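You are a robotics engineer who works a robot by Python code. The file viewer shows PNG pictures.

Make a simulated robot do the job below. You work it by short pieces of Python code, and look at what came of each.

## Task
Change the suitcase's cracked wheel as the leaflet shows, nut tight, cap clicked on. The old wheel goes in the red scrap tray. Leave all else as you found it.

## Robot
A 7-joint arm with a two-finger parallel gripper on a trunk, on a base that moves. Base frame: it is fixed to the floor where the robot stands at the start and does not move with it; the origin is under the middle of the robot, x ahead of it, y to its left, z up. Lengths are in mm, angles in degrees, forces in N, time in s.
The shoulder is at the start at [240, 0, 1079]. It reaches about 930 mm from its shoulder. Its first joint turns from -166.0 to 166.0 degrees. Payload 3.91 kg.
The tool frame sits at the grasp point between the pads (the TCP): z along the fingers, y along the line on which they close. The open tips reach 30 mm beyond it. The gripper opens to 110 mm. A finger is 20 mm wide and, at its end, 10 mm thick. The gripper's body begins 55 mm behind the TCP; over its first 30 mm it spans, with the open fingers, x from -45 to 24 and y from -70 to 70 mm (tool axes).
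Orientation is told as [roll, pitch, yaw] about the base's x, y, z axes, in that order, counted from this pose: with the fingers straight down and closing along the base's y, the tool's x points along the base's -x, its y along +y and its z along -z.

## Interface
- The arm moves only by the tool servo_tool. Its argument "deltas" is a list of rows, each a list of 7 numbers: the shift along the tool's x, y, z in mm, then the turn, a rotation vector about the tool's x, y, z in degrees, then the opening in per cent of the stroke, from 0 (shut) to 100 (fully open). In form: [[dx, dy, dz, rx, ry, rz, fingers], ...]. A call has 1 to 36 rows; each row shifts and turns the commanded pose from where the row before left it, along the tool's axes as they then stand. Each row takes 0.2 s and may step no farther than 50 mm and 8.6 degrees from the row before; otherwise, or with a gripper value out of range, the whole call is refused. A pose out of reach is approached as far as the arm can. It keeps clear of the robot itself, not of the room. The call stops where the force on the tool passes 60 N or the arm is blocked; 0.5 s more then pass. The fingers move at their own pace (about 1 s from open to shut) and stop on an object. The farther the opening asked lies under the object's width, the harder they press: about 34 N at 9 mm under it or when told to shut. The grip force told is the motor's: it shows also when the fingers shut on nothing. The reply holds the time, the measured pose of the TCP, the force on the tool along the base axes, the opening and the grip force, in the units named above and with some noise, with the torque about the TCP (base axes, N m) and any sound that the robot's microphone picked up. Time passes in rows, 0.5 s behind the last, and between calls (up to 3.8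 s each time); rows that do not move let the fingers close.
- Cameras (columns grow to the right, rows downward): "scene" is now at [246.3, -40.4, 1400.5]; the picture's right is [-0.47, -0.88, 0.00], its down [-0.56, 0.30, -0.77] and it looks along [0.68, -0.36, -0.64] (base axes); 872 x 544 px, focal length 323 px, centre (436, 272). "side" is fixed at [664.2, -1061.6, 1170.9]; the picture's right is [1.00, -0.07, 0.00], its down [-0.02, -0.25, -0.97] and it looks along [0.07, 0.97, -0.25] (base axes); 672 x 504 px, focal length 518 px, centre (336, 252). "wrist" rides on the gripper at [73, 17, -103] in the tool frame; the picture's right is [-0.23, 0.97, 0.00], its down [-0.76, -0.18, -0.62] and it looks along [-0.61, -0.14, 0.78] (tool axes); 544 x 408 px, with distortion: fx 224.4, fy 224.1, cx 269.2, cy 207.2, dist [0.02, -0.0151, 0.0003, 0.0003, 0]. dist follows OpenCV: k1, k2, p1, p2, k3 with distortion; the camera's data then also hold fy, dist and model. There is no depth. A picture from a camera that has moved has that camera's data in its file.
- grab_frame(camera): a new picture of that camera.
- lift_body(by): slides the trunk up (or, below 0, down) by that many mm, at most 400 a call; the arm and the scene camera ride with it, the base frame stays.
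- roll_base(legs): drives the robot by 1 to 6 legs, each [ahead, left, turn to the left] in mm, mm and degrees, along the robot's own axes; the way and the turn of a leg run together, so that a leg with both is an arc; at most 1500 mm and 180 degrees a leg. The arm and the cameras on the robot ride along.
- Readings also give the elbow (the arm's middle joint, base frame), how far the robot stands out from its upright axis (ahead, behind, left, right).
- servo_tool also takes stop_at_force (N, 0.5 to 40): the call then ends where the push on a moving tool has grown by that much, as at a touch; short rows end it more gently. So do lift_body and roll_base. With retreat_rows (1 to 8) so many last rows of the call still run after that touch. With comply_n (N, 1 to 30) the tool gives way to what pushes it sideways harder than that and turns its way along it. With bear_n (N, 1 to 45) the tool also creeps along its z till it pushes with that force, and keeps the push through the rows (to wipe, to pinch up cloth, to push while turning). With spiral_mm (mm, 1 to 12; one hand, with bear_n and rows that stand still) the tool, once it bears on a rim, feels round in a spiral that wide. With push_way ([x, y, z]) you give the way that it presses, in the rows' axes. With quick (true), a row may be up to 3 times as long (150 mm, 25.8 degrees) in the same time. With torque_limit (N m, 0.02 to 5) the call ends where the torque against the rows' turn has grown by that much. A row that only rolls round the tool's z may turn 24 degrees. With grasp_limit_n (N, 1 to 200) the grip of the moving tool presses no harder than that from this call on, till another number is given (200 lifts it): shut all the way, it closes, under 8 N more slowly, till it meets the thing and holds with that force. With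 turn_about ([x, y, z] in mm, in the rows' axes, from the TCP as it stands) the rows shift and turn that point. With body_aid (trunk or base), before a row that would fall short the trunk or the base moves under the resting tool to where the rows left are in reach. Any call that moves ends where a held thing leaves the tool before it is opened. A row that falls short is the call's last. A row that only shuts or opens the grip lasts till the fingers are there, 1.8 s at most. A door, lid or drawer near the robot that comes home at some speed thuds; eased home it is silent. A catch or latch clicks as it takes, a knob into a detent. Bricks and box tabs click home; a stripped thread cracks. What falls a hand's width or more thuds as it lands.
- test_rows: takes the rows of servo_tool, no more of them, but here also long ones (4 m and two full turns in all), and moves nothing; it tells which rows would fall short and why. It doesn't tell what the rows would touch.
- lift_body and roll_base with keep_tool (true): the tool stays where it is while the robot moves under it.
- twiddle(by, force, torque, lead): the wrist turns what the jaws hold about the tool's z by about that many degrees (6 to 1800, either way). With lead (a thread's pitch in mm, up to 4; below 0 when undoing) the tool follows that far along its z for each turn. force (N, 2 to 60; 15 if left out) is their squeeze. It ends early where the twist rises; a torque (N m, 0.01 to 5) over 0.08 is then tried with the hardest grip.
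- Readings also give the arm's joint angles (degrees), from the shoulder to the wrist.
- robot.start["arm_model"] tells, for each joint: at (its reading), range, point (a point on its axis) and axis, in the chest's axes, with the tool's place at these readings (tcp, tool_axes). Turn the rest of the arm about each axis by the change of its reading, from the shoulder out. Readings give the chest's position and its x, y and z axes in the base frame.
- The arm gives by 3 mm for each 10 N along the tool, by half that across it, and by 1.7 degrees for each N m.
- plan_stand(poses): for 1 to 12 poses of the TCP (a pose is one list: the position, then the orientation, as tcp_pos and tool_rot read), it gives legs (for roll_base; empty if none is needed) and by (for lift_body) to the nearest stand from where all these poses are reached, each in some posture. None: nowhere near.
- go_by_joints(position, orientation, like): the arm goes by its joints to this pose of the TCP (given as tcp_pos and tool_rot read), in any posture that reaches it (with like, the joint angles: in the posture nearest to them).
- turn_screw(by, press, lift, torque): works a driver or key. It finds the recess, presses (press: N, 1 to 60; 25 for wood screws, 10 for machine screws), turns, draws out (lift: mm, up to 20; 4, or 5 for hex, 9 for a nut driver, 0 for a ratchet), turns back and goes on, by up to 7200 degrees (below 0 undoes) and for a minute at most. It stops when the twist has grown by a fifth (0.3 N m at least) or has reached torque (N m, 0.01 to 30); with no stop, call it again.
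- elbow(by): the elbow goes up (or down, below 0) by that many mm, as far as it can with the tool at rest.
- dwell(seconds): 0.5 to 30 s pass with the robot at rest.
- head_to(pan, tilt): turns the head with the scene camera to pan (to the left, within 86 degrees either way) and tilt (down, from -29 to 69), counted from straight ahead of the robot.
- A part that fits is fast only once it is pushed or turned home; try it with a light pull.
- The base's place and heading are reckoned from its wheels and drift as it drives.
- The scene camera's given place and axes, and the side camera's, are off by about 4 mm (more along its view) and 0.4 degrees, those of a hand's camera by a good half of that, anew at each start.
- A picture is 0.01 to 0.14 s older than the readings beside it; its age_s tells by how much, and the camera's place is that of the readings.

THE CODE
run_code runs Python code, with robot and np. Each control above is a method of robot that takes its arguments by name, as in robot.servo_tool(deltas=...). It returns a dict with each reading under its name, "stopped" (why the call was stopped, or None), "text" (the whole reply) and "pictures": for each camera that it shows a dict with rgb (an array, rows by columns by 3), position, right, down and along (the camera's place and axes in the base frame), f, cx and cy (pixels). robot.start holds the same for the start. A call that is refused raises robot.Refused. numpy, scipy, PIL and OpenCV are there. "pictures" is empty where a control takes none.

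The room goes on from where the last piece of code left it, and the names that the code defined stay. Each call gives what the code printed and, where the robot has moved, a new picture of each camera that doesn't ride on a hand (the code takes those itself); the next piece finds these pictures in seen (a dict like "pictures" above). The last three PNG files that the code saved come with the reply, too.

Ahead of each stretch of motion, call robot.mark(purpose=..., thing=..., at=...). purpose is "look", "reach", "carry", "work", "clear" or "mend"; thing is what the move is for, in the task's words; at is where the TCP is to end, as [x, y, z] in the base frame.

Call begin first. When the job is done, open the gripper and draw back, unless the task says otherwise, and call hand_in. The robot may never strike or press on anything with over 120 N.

Request:
begin()

```text
The code runs in /workdir/runs/start0.
time: 0.0
tcp_pos: [484.0, 180.0, 1164.8]
tool_rot: [0.0, 0.0, -0.1]
contact_force: [0.9, 1.3, -0.6]
wrist_torque: [0.01, -0.01, -0.03]
width: 110.1
grip_force: 0.0
joint angles: [31.1, 110.1, -50.3, 120.4, -50.3, 110.0, -76.1]
elbow: [539.9, -147.1, 1225.2]
trunk travel left (down, up): [-594.0, 88.0]
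robot x, y, heading: [-0.3, 2.5, -0.2]
stands out: [610.0, 340.0, 340.0, 340.0]
chest position: [139.6, -0.4, 1079.0]
chest axes: [[1.0, 0.0, 0.0], [0.0, 1.0, 0.0], [0.0, 0.0, 1.0]]
head pan, tilt: [-27.9, 39.5]
at 0 s; pictures: scene, side
```

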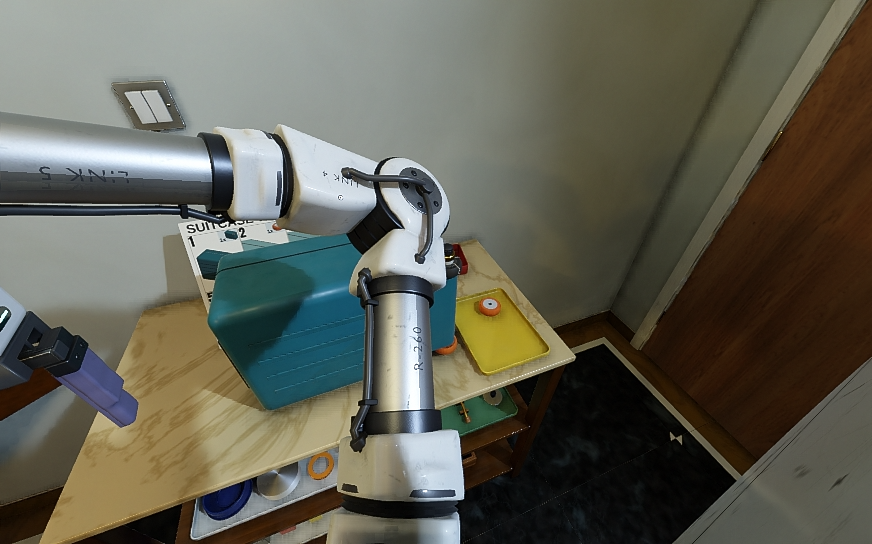

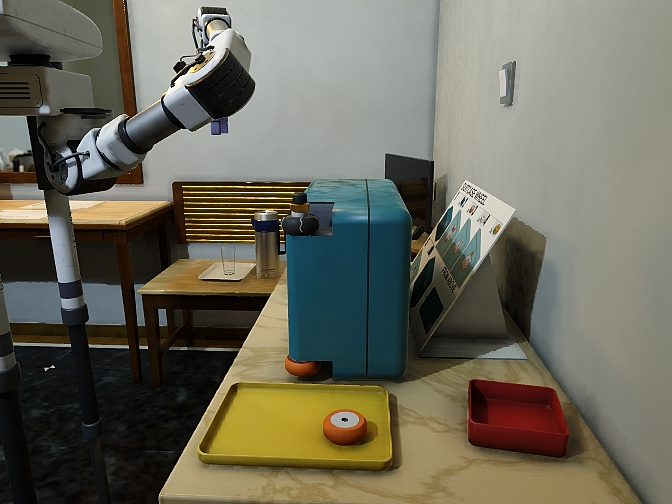

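```python
from PIL import Image
import cv2, json
print(robot.start.keys())
print(robot.start['arm_model'])
for k,p in robot.start['pictures'].items():
    print(k,{a:b for a,b in p.items() if a!='rgb'})
def crop(p,x0,y0,x1,y1,s,name):
    im=Image.fromarray(p['rgb'] if isinstance(p,dict) else p).crop((x0,y0,x1,y1))
    im=im.resize((int(im.width*s),int(im.height*s)),Image.BICUBIC); im.save(name)
r=robot.grab_frame(camera='wrist'); print(r['text']); w=r['pictures']['wrist']
crop(w,0,0,544,408,2,'w.png')
crop(robot.start['pictures']['side'],260,160,540,400,4,'a.png')
crop(robot.start['pictures']['scene'],160,190,600,400,3,'b.png')
```

```text
dict_keys(['stopped', 'text', 'time', 'tcp_pos', 'tool_rot', 'contact_force', 'wrist_torque', 'width', 'grip_force', 'joint angles', 'elbow', 'trunk travel left (down, up)', 'robot x, y, heading', 'stands out', 'chest position', 'chest axes', 'head pan, tilt', 'pictures', 'arm_model'])
{'at': [31.13, 110.11, -50.32, 120.44, -50.31, 110.04, -76.1], 'range': [[-164.0, 164.0], [-66.0, 124.0], [-147.0, 147.0], [2.0, 147.0], [-164.0, 164.0], [-115.0, 115.0], [-172.0, 172.0]], 'point': [[100.0, 0.0, 100.0], [100.0, 0.0, 0.0], [186.8, -52.4, 37.1], [396.8, -147.5, 145.0], [398.9, -43.4, 205.6], [343.5, 179.8, 289.5], [343.6, 179.8, 219.5]], 'axis': [[0.0, 0.0, -1.0], [-0.5169, -0.856, 0.0], [0.8038, -0.4854, 0.3439], [-0.5566, -0.4097, 0.7227], [-0.2263, 0.9118, 0.3426], [-0.9706, -0.2407, -0.0004], [0.0004, 0.0, -1.0]], 'slides': [False, False, False, False, False, False, False], 'tcp': [343.6, 179.8, 84.5], 'tool_axes': [[-1.0, -0.0006, -0.0004], [-0.0006, 1.0, 0.0], [0.0004, 0.0, -1.0]]}
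scene {'position': array([ 246.3,  -40.4, 1400.5]), 'right': array([-0.4681, -0.8837,  0.    ]), 'down': array([-0.5619,  0.2976, -0.7718]), 'along': array([ 0.682 , -0.3612, -0.6359]), 'f': 323.2, 'cx': 436.0, 'cy': 272.0, 'age_s': 0.043}
wrist {'position': array([ 409.1,  196.7, 1266.1]), 'right': array([2.263e-01, 9.741e-01, 5.000e-04]), 'down': array([ 0.7611, -0.1771,  0.624 ]), 'along': array([ 0.6079, -0.1407, -0.7814]), 'f': 224.4, 'cx': 269.2, 'cy': 207.2, 'fy': 224.1, 'dist': array([ 0.02  , -0.0151,  0.0003,  0.0003,  0.    ]), 'model': 'radial', 'age_s': 0.02}
side {'position': array([  664.2, -1061.6,  1170.9]), 'right': array([ 0.9977, -0.0678,  0.    ]), 'down': array([-0.0168, -0.2472, -0.9688]), 'along': array([ 0.0657,  0.9666, -0.2478]), 'f': 518.4, 'cx': 336.0, 'cy': 252.0, 'age_s': 0.105}
taken
at 0 s; pictures: w.png, a.png, b.png
```

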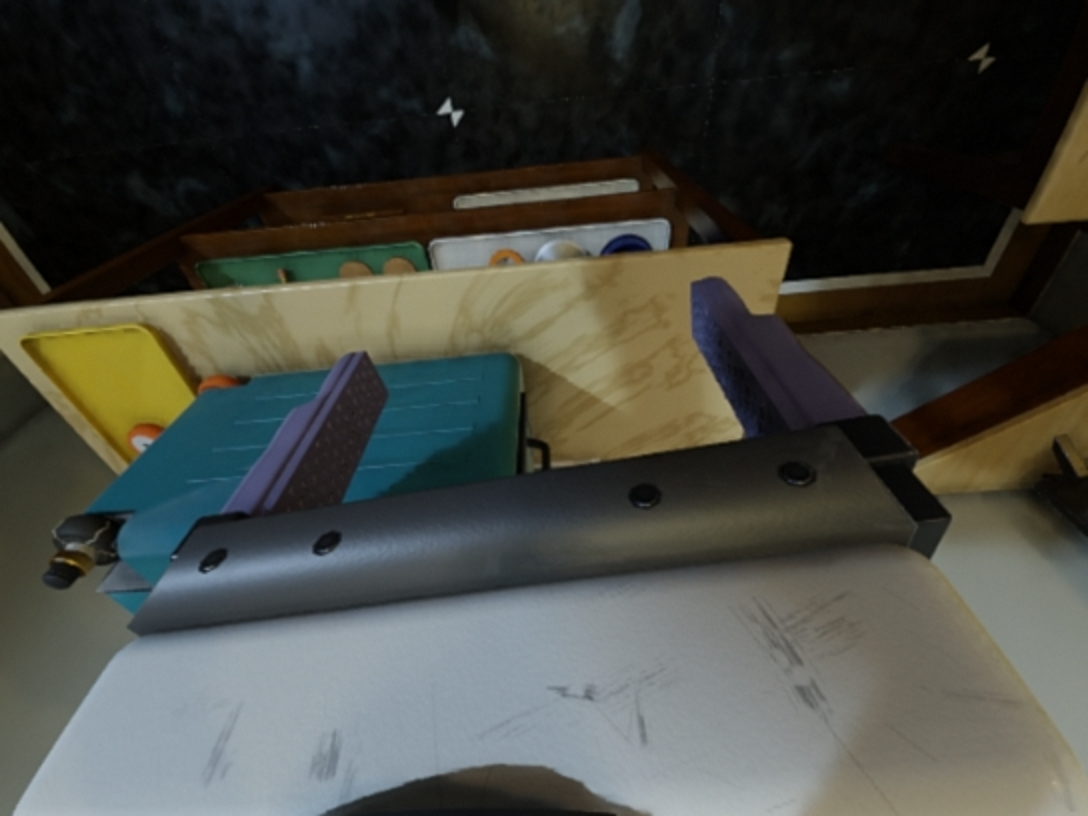

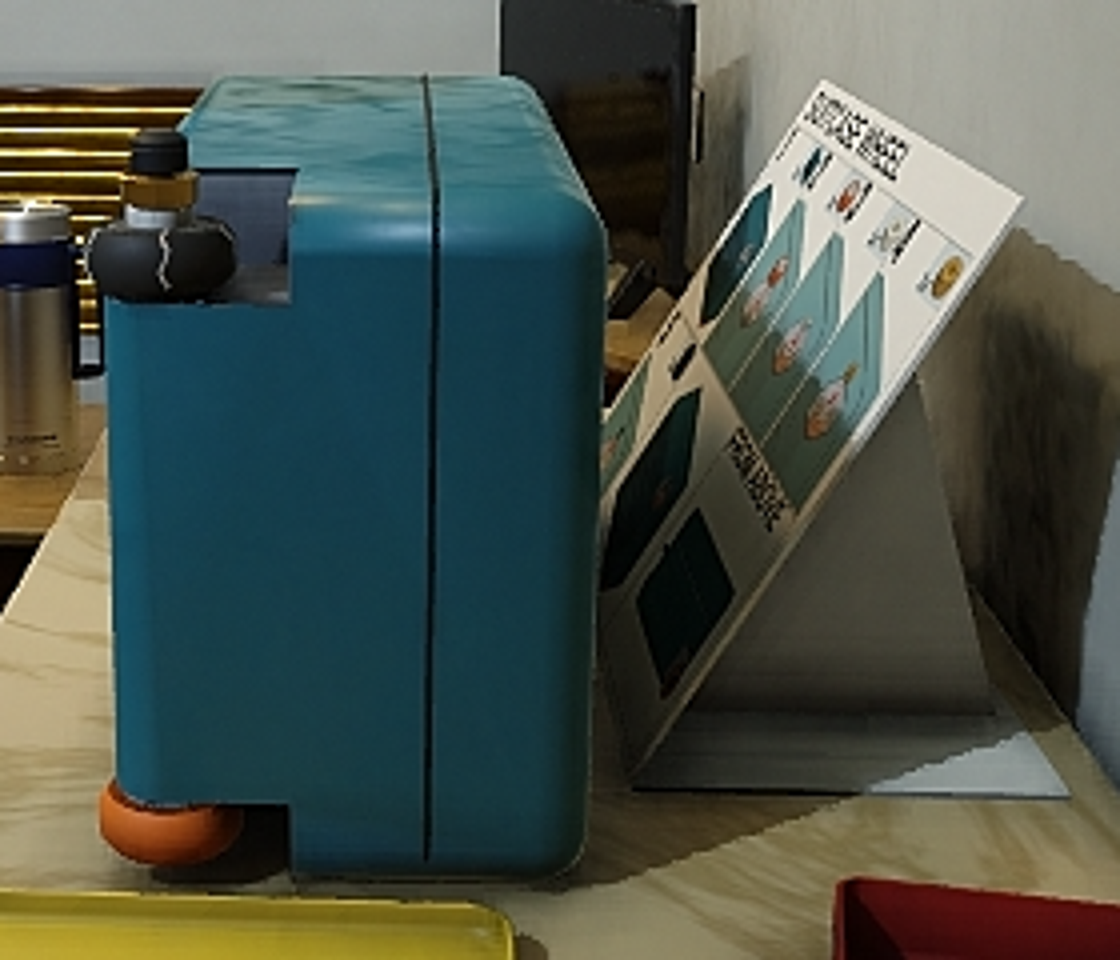

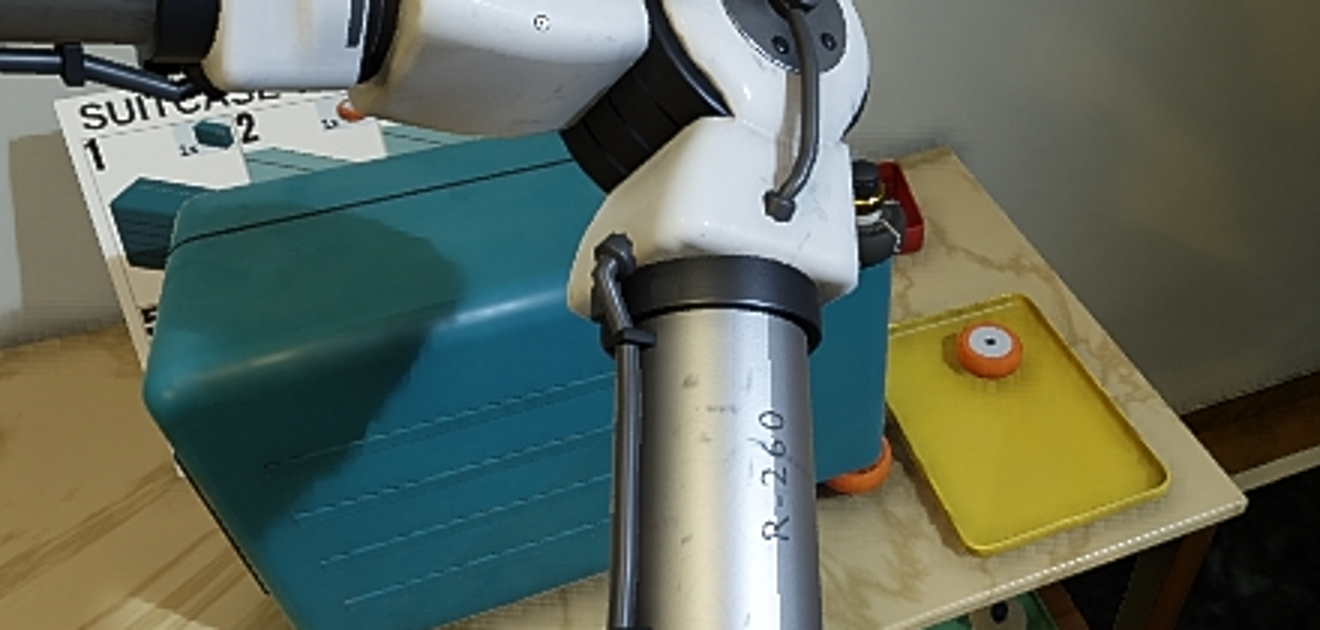

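```python
def ray(p,u,v):
    if 'dist' in p:
        K=np.array([[p['f'],0,p['cx']],[0,p['fy'],p['cy']],[0,0,1.]])
        x,y=cv2.undistortPoints(np.array([[[u,v]]],float),K,np.array(p['dist']))[0,0]
    else:
        x=(u-p['cx'])/p['f']; y=(v-p['cy'])/p['f']
    d=np.array(p['right'])*x+np.array(p['down'])*y+np.array(p['along'])
    return np.array(p['position'],float),d/np.linalg.norm(d)
def tri(*rs):
    A=np.zeros((3,3));b=np.zeros(3)
    for o,d in rs:
        M=np.eye(3)-np.outer(d,d);A+=M;b+=M@o
    x=np.linalg.solve(A,b)
    return x.round(1),[round(float(np.linalg.norm(np.cross(x-o,d))),1) for o,d in rs]
def onz(p,u,v,z):
    o,d=ray(p,u,v); return (o+d*(z-o[2])/d[2]).round(1)
def proj(p,X):
    X=np.atleast_2d(np.array(X,float))-p['position']
    c=np.stack([X@p['right'],X@p['down'],X@p['along']],1)
    if 'dist' in p:
        K=np.array([[p['f'],0,p['cx']],[0,p['fy'],p['cy']],[0,0,1.]])
        return cv2.projectPoints(c,np.zeros(3),np.zeros(3),K,np.array(p['dist']))[0][:,0]
    return np.stack([p['cx']+p['f']*c[:,0]/c[:,2],p['cy']+p['f']*c[:,1]/c[:,2]],1)
def grab(cam,n=1):
    ps=[robot.grab_frame(camera=cam)['pictures'][cam] for i in range(n)]
    p=dict(ps[-1]); p['rgb']=np.mean([q['rgb'].astype(float) for q in ps],0).round().astype(np.uint8)
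    for k in ('position','right','down','along'): p[k]=np.mean([q[k] for q in ps],0)
    return p
S0=grab('side',8); C0=grab('scene',8); W0=grab('wrist',4)
crop(S0,270,180,340,250,14,'a.png')
crop(C0,430,230,510,325,10,'b.png')
src=np.float32([[465.5,179.5],[516,209],[418,354],[400,270]])
crop(S0,400,170,530,365,6,'c.png')
print('newwheel',tri(ray(S0,345,419),ray(C0,490,304)))
print('cap top',tri(ray(S0,299.5,193),ray(C0,448.5,246)), tri(ray(S0,299.5,193),ray(W0,27,290)))
print('tray corners',tri(ray(S0,198,459),ray(C0,550,352)),tri(ray(S0,393,464),ray(C0,501,288)))
print('table corner',tri(ray(S0,159,495),ray(C0,575,357)))
```

```text
newwheel (array([ 717.9, -453.4,  786.8]), [0.5, 0.5])
cap top (array([ 662.1, -286.2, 1064.1]), [0.1, 0.1]) (array([ 658.1, -281.1, 1059.9]), [5.4, 5.4])
tray corners (array([ 534.1, -498.8,  768.2]), [1.1, 1.1]) (array([ 768.8, -529.5,  771.6]), [0.1, 0.1])
table corner (array([ 499.5, -547.9,  758.9]), [1.5, 1.5])
at 0 s; pictures: a.png, b.png, c.png
```

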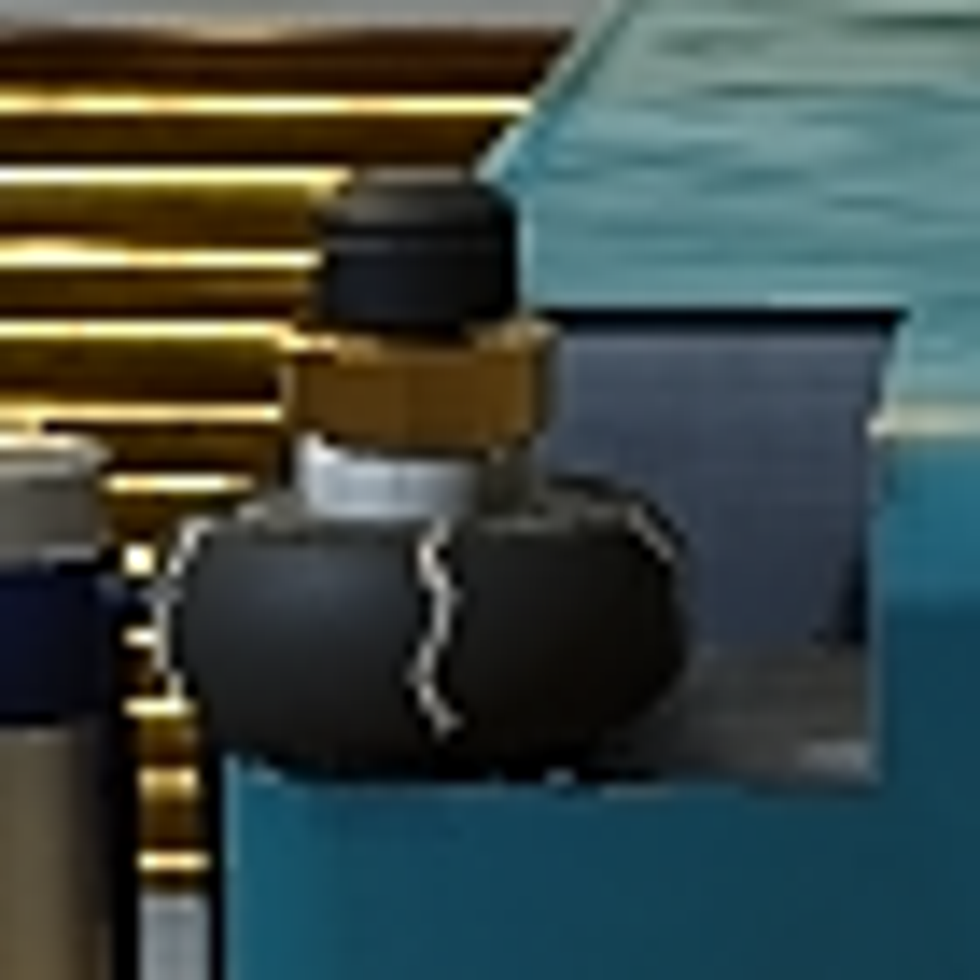

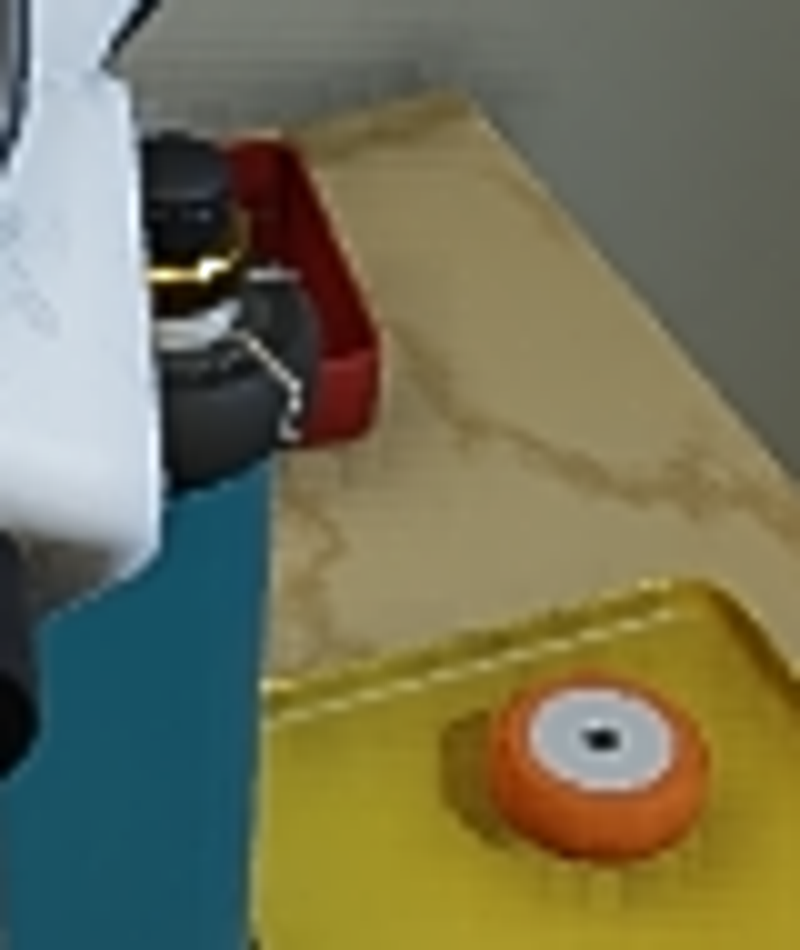

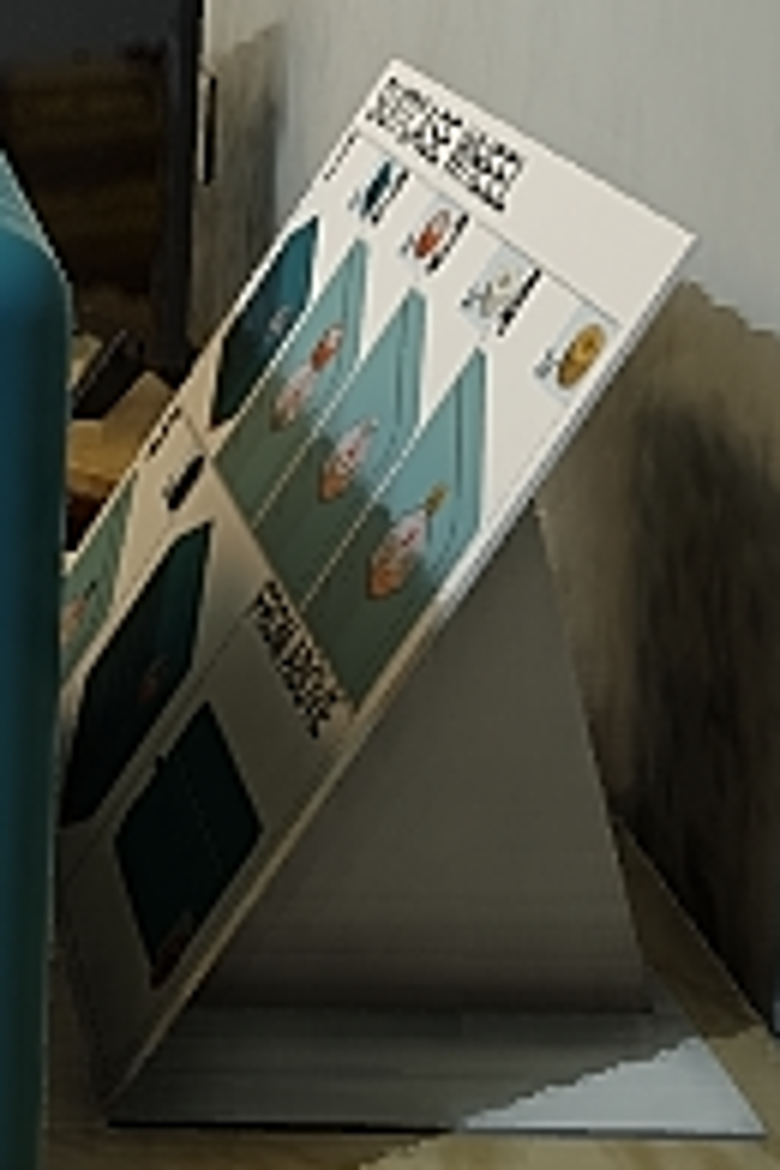

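```python
TL,e=tri(ray(S0,465.3,179.6),ray(C0,178,223));print(TL,e)
BR=onz(S0,417.5,354,762);print(BR)
TR=onz(S0,515.5,209,TL[2]);print(TR)
print(onz(S0,418,357.5,760),onz(S0,527,359,760))
BL=BR+TL-TR
def rect(p,name,s=3):
    Wd=np.linalg.norm(TR-TL);H=np.linalg.norm(BR-TR)
    src=proj(p,[TL,TR,BR,BL]).astype(np.float32)
    dst=np.float32([[0,0],[Wd*s,0],[Wd*s,H*s],[0,H*s]])
    im=cv2.warpPerspective(p['rgb'],cv2.getPerspectiveTransform(src,dst),(int(Wd*s),int(H*s)),flags=cv2.INTER_CUBIC)
    im=(255*(im/255.)**0.65).astype(np.uint8)
    Image.fromarray(im).save(name)
rect(S0,'a.png')
crop(S0,180,340,600,480,3,'b.png')
crop(W0,0,220,100,320,9,'c.png')
for uv in [(469,380),(553,388),(570,434),(468,421)]: print('red',onz(S0,*uv,790))
for uv in [(468,445),(566,458)]: print('redb',onz(S0,*uv,759))
for uv in [(231,383),(388,387),(393,463),(197,456)]: print('yel',onz(S0,*uv,770))
print('case',onz(C0,267,410,759),onz(C0,362,381,759),onz(S0,333,380,759),onz(S0,402,380,759))
```

```text
[1061.8  173.4 1029.7] [0.1, 0.1]
[ 868.7 -215.4  762. ]
[1012.1 -249.  1029.7]
[ 867.4 -225.4  760. ] [1058.6 -244.3  760. ]
red [ 912.5 -366.9  790. ]
red [1027.6 -398.9  790. ]
red [ 994.7 -511.4  790. ]
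red [ 876.6 -474.5  790. ]
redb [ 876.4 -481.3  759. ]
redb [ 990.8 -515.9  759. ]
yel [ 549.8 -314.6  770. ]
yel [ 793.6 -343.8  770. ]
yel [ 769.4 -525.6  770. ]
yel [ 531.4 -496.   770. ]
case [702.7 111.1 759. ] [675.6 -82.3 759. ] [ 711.4 -295.4  759. ] [ 823.7 -303.   759. ]
at 0 s; pictures: a.png, b.png, c.png
```

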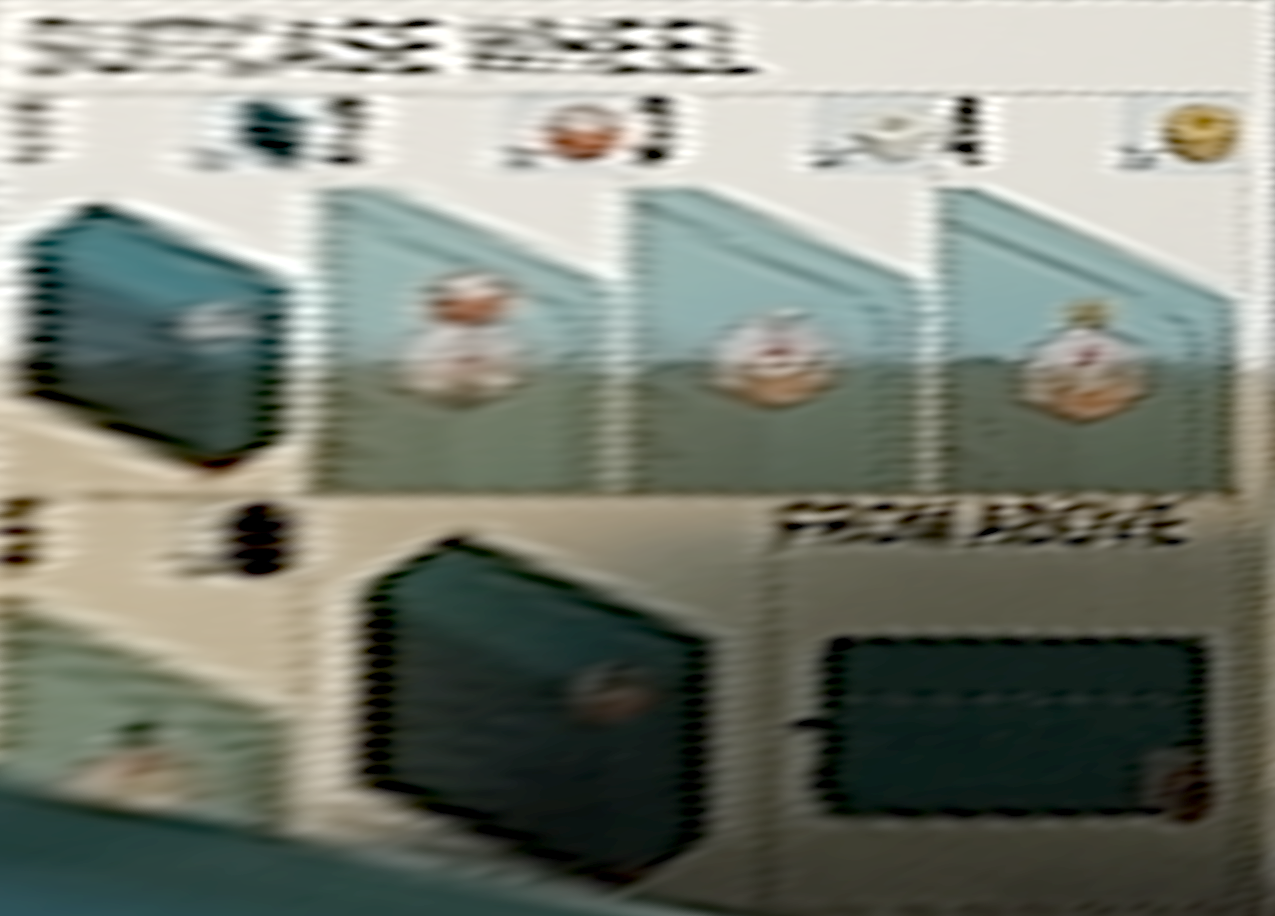

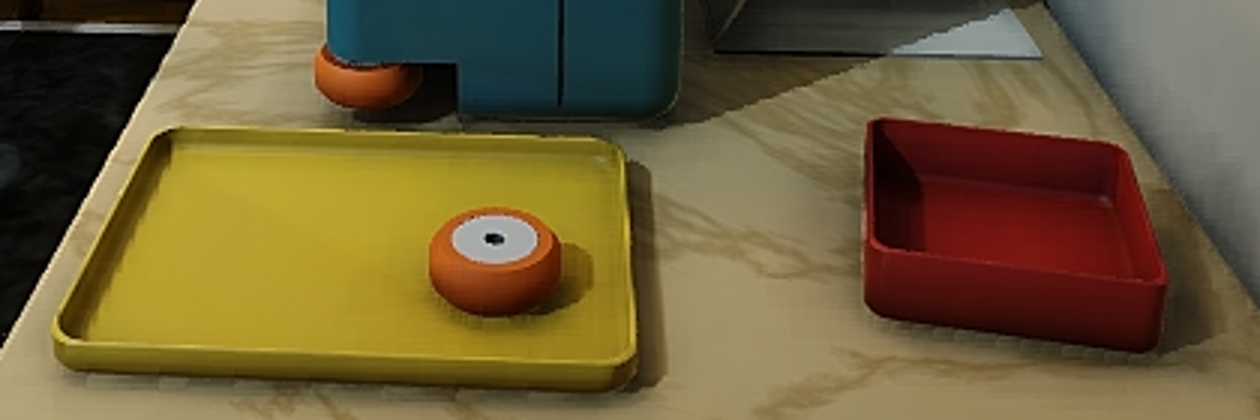

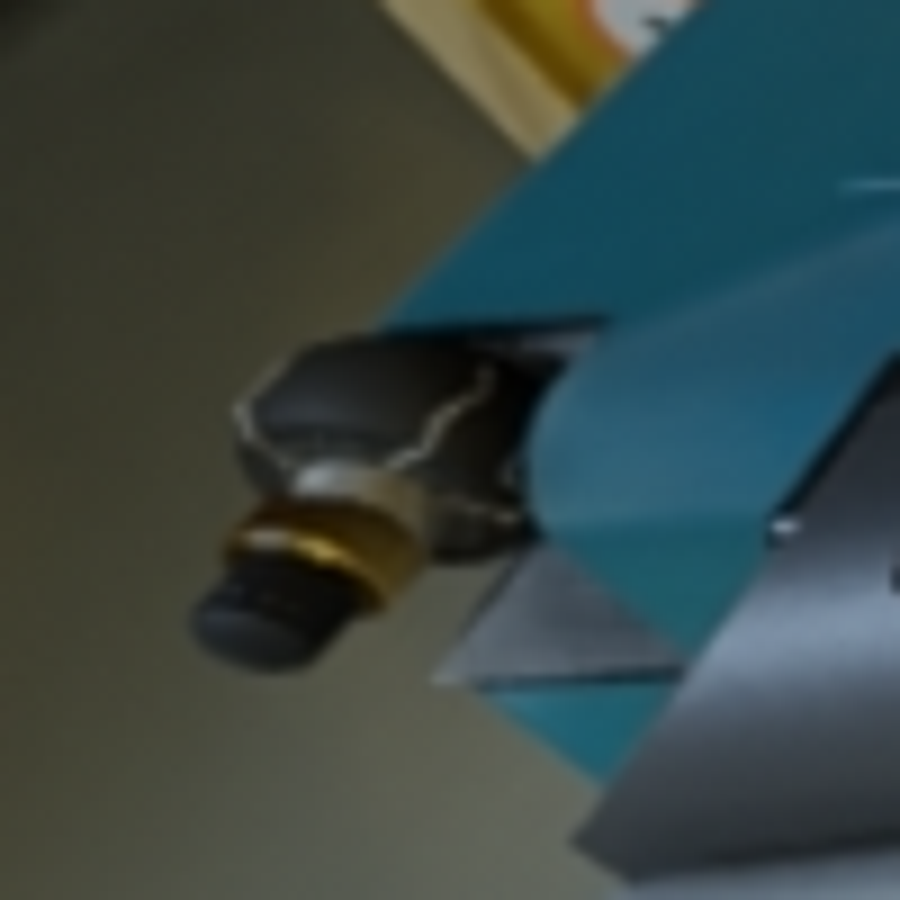

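```python
poses=[[662,-286,1130,0,0,0],[662,-286,1040,0,0,0],[718,-453,795,0,0,0],[600,-420,795,0,0,0],[953,-440,800,0,0,-15]]
print(robot.plan_stand(poses=poses))
for uv in [(575,360),(340,446),(40,543)]: print('table edge',onz(C0,*uv,759))
for uv in [(515,478),(606,312),(745,478),(680,540),(470,540)]: print('floor',onz(C0,*uv,0))
crop(C0,436,272,872,544,2.5,'a.png')
```

```text
{'stopped': None, 'text': 'legs: [[150.0, -225.0, 0.0]]\nby: 0.0', 'legs': [[150.0, -225.0, 0.0]], 'by': 0.0, 'pictures': {}}
table edge [ 494.8 -541.   759. ]
table edge [562.7  -2.9 759. ]
table edge [638.5 445.1 759. ]
floor [ 506.4 -521.6    0. ]
floor [  947.6 -1551.5     0. ]
floor [   92.7 -1302.5     0. ]
floor [  95.6 -898.3    0. ]
floor [ 429.4 -268.     0. ]
at 0 s; pictures: scene, side, a.png
```

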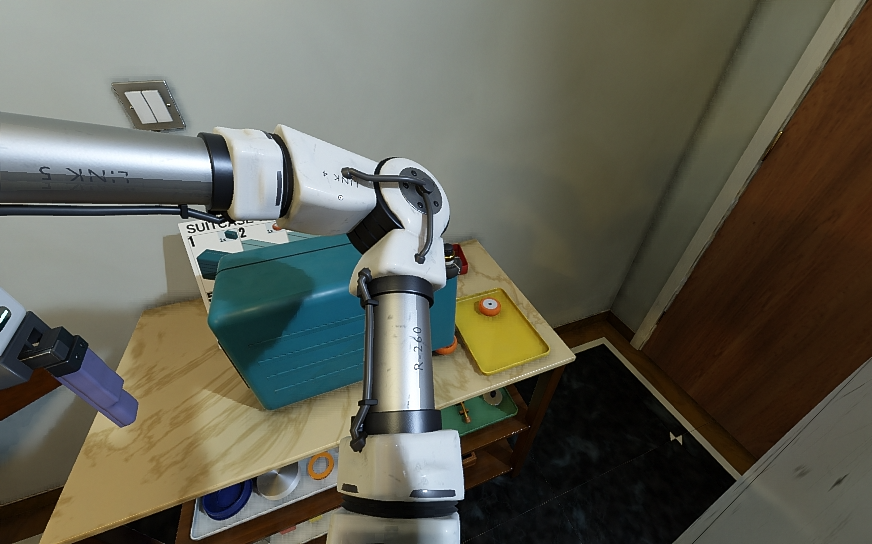

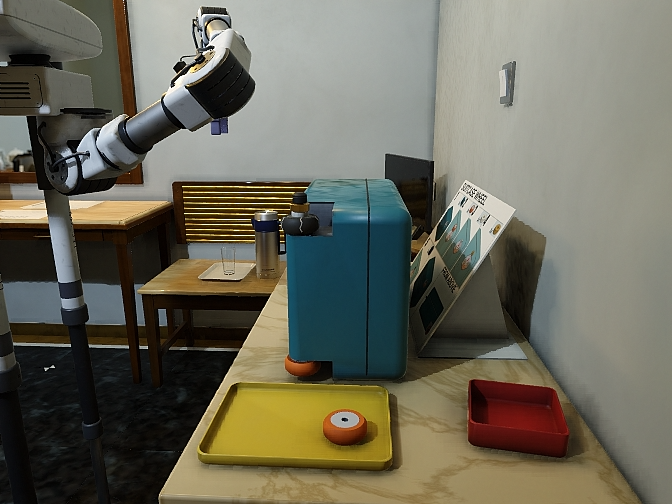

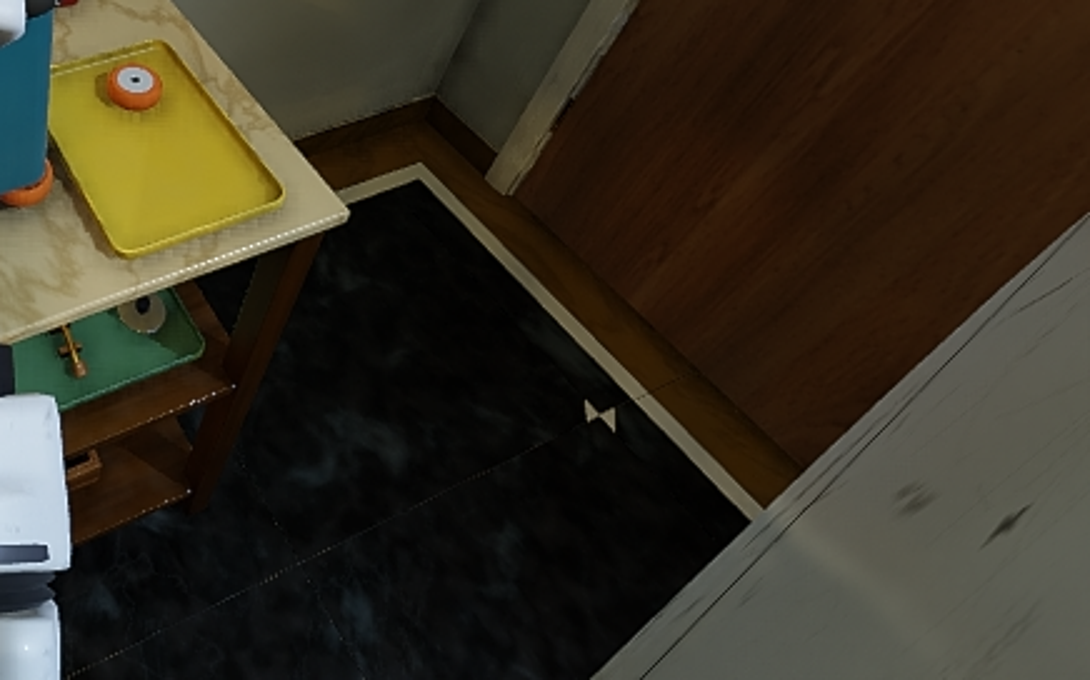

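```python
from scipy.spatial.transform import Rotation as Rot
D=np.diag([-1.,1,-1])
def Rof(rpy): return Rot.from_euler('xyz',rpy,degrees=True).as_matrix()@D
robot.mark(purpose='reach',thing='cap',at=[574,-110,1165])
last=robot.roll_base(legs=[[90,-290,0]]); print(last['text'])
W1=grab('wrist',3); crop(W1,0,0,544,408,2,'w.png')
```

```text
time: 2.9
tcp_pos: [571.0, -108.1, 1163.5]
tool_rot: [0.0, -0.1, -0.4]
contact_force: [0.1, 0.3, -0.3]
wrist_torque: [-0.02, 0.01, 0.02]
width: 110.1
grip_force: 0.0
joint angles: [31.1, 110.1, -50.3, 120.4, -50.3, 110.0, -76.1]
elbow: [621.3, -433.2, 1222.8]
trunk travel left (down, up): [-594.0, 88.0]
robot x, y, heading: [86.9, -285.8, -0.3]
stands out: [609.0, 340.0, 340.0, 340.0]
chest position: [227.3, -286.2, 1078.5]
chest axes: [[1.0, -0.0052, 0.0002], [0.0052, 1.0, -0.0003], [-0.0002, 0.0003, 1.0]]
head pan, tilt: [-27.9, 39.5]
at 3 s; pictures: scene, side, w.png
```

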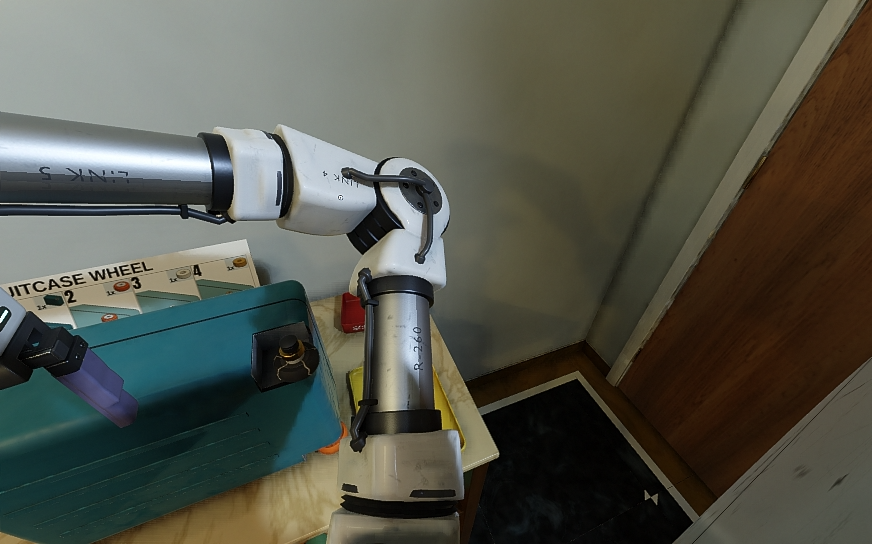

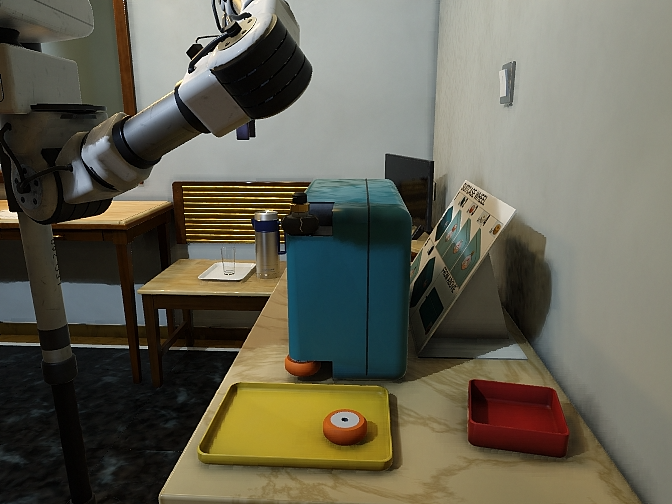

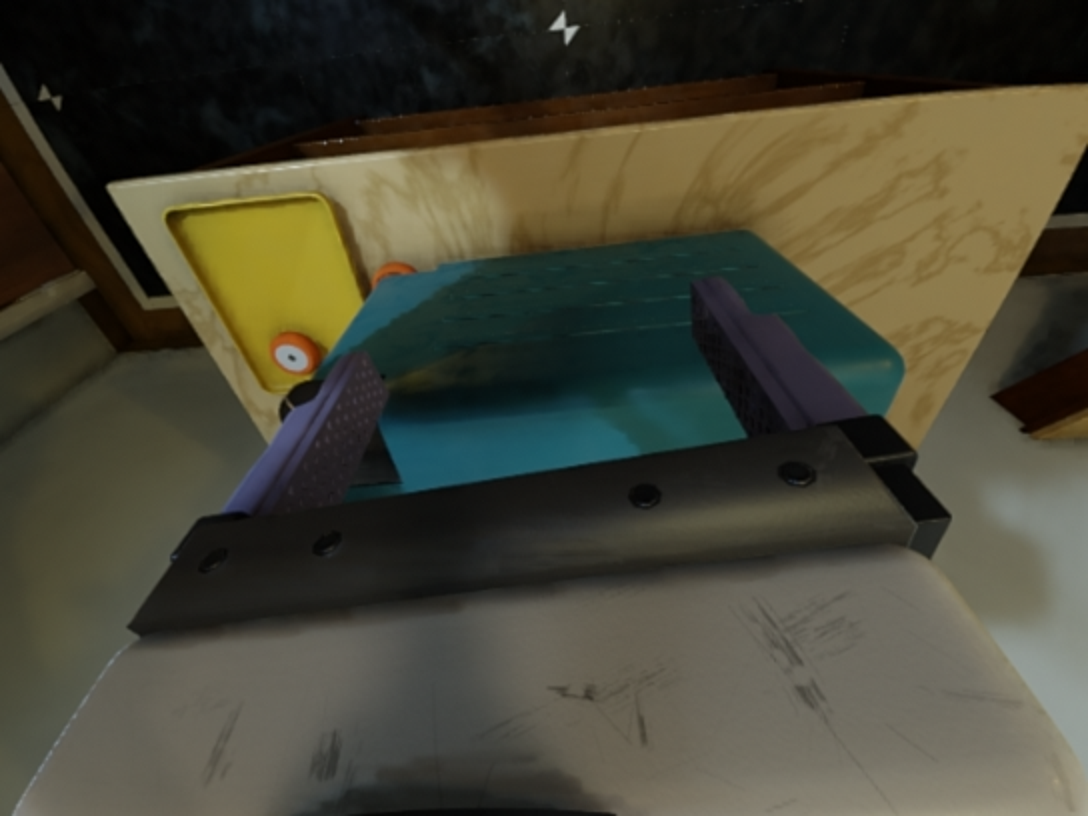

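```python
C1=grab('scene',6); S1=grab('side',6)
crop(C1,240,310,330,400,11,'a.png')
crop(C1,0,230,280,340,4.5,'b.png')
crop(S1,220,110,280,160,12,'c.png')
print(tri(ray(S1,299.7,194),ray(C1,289,341)))
print(tri(ray(S1,344.8,419.8),ray(W1,146.5,178.7)))
P=np.array(last['tcp_pos']);R=Rof(last['tool_rot'])
for sx in(-10,10):
  for sy in (-55,55):
    X=P+R@[sx,sy,30]; print(sx,sy,proj(W1,X)*2,(proj(S1,X)-[220,110])*12,proj(C1,X))
def mkrows(wps,start=None,step=40,rstep=8,ease=True):
    """wps: list of (pos, rpy, opening mm); flowing rows in tool axes"""
    p=np.array(last['tcp_pos'],float) if start is None else np.array(start[0],float)
    R=Rof(last['tool_rot']) if start is None else Rof(start[1])
    rows=[]
    for k,wp in enumerate(wps):
        q,rpy,g=wp[:3]; st=wp[3] if len(wp)>3 else step
        q=np.array(q,float);R1=Rof(rpy)
        rv=Rot.from_matrix(R.T@R1).as_rotvec(degrees=True)
        n=int(max(1,np.ceil(np.linalg.norm(q-p)/st),np.ceil(np.linalg.norm(rv)/rstep)))
        dp=(q-p)/n
        for i in range(n):
            rows.append([*(R.T@dp),*(rv/n),g/1.1]); R=R@Rot.from_rotvec(rv/n,degrees=True).as_matrix()
        p=q
    return [[float(x) for x in r] for r in rows]
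def brief(r):
    print({k:r.get(k) for k in ('stopped','time','tcp_pos','tool_rot','contact_force','wrist_torque','width','grip_force','joint angles')})
    for l in r['text'].split('\n'):
        if l.split(':')[0] not in ('time','tcp_pos','tool_rot','contact_force','wrist_torque','width','grip_force','joint angles','elbow','trunk travel left (down, up)','robot x, y, heading','stands out','chest position','chest axes','head pan, tilt'): print('  >>',l)
def servo(rows,**kw):
    global last
    last=robot.servo_tool(deltas=rows,**kw); brief(last); return last
def go(wps,start=None,hold=0,**kw):
    rows=mkrows(wps,start); rows+= [[0,0,0,0,0,0,rows[-1][6]]]*hold
    return servo(rows,**kw)
for wps in ([([662,-286,1115],[0,0,-7],50),([662,-286,1080],[0,0,-7],50),([662,-286,1115],[0,0,-7],50),([620,-420,1090],[0,0,-7],50),([600,-430,793],[0,0,-7],50)],
            [([662,-286,1115],[0,0,-7],50),([760,-430,1090],[0,0,-7],50),([953,-440,797],[0,0,-15],50)]):
    rows=mkrows(wps);print(len(rows),robot.test_rows(deltas=rows)['text'])
```

```text
(array([ 661.9, -284.1, 1061.8]), [0.8, 0.8])
(array([ 715.2, -454. ,  784.8]), [2.2, 2.2])
-10 -55 [[397.39646918 395.61291047]] [[363.13901461 388.28216131]] [[133.29363952 406.63715408]]
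-10 55 [[705.81348527 335.60776871]] [[432.44047975 358.36702278]] [[-48.21808922 472.95249969]]
10 -55 [[372.90212066 349.12415034]] [[219.18316894 388.90893442]] [[129.10200462 427.28643575]]
10 55 [[706.07007345 278.55879767]] [[304.23479642 358.88976136]] [[-64.11019673 501.23297119]]
20 every row is in reach
20 every row is in reach
at 3 s; pictures: scene, side, a.png, b.png, c.png
```

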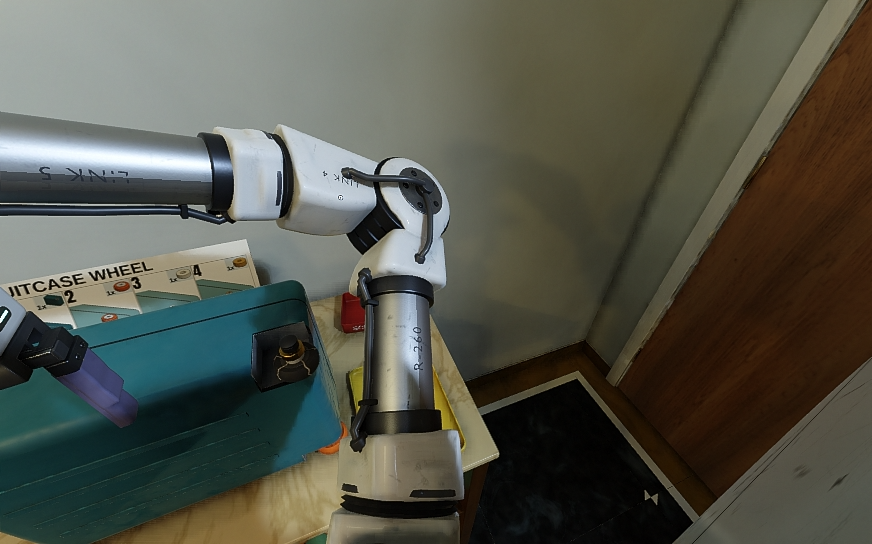

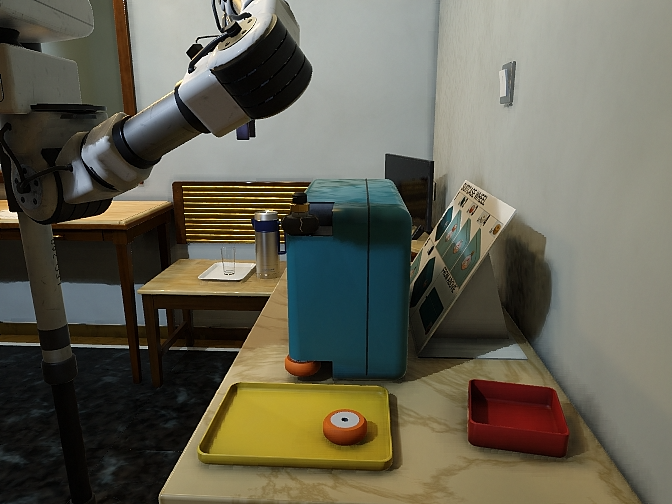

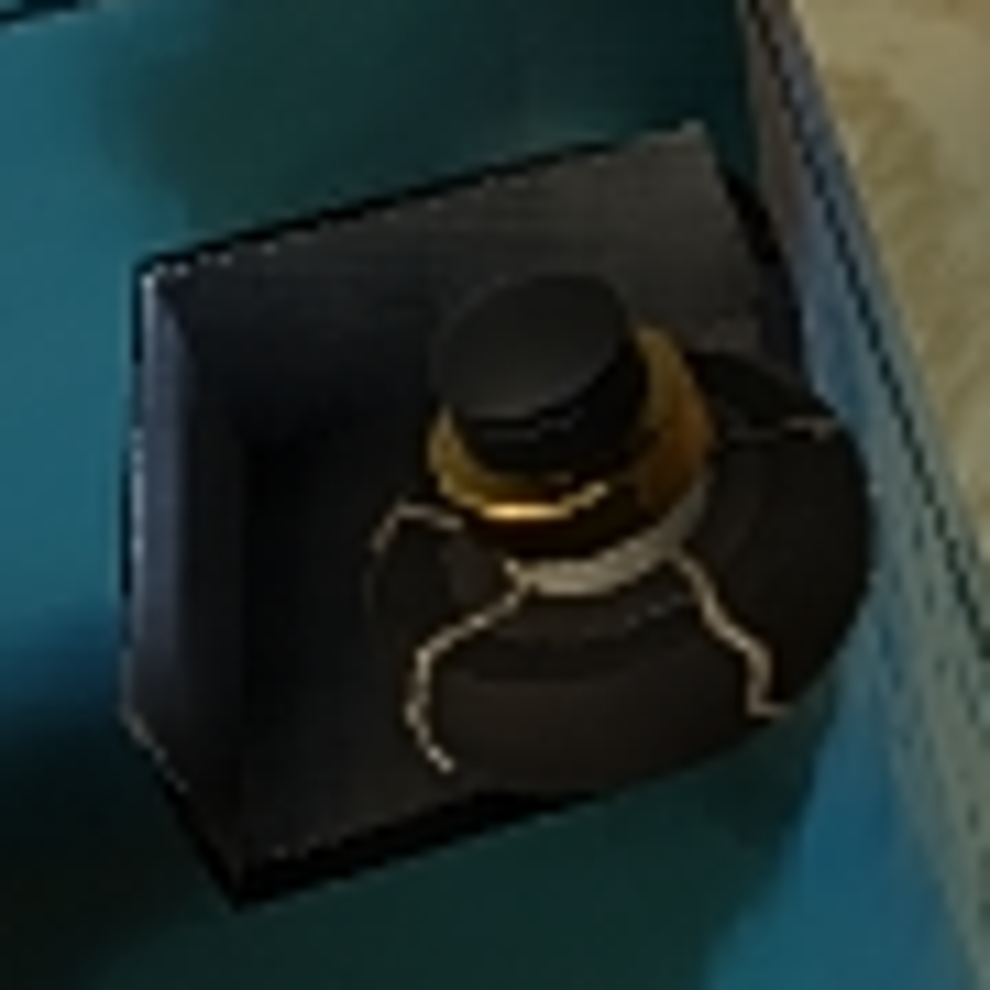

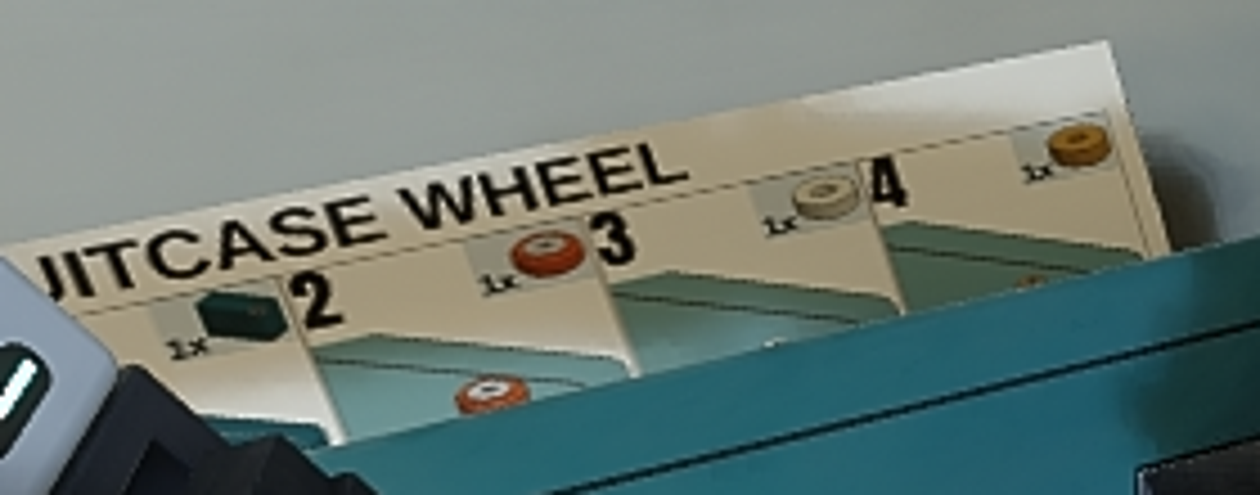

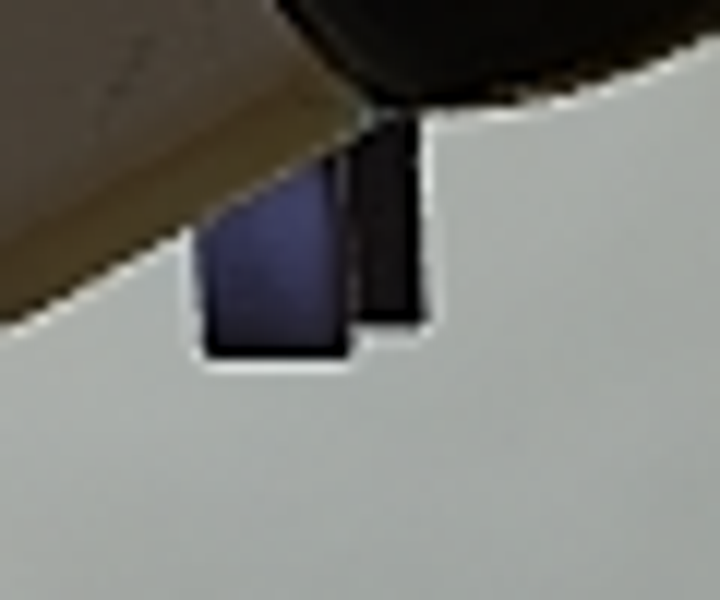

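```python
robot.mark(purpose='reach',thing='cap',at=[663,-285,1078])
go([([663,-285,1112],[0,0,0],50)])
def views(n=4,X=None,half=45,tag=''):
    global W,S,C
    W=grab('wrist',n);S=grab('side',n);C=grab('scene',n)
    if X is None: X=np.array(last['tcp_pos'])+Rof(last['tool_rot'])@[0,0,35]
    for p,nm in((W,'w.png'),(S,'s.png'),(C,'c.png')):
        u,v=proj(p,X)[0]; dist=(np.array(X)-p['position'])@p['along']
        h=int(half*p['f']/dist)+1; s=max(1,int(900/(2*h)))
        x0,y0=int(u)-h,int(v)-h
        g=(255*(p['rgb']/255.)**0.65).astype(np.uint8)
        crop(g,x0,y0,x0+2*h,y0+2*h,s,nm); p['crop']=(x0,y0,s); print(nm,p['crop'])
    return W,S,C
def px(p,u,v): x0,y0,s=p['crop']; return x0+u/s-0.5,y0+v/s-0.5
def cp(p,X): x0,y0,s=p['crop']; return ((proj(p,X)+0.5-[x0,y0])*s).round(0)
V2=views(half=55)
```

```text
{'stopped': None, 'time': 4.7, 'tcp_pos': [663.0, -285.7, 1114.0], 'tool_rot': [0.3, 0.2, 0.0], 'contact_force': [0.5, 0.3, 0.2], 'wrist_torque': [-0.01, -0.03, 0.0], 'width': 50.1, 'grip_force': 0.1, 'joint angles': [66.6, 108.8, -59.3, 121.5, -56.8, 103.9, -115.8]}
  >> joints allow a turn about the tool's z of: [40.0, -60.0]
w.png (187, 86, 5)
s.png (262, 146, 12)
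c.png (242, 288, 10)
at 5 s; pictures: scene, side, w.png, s.png, c.png
```

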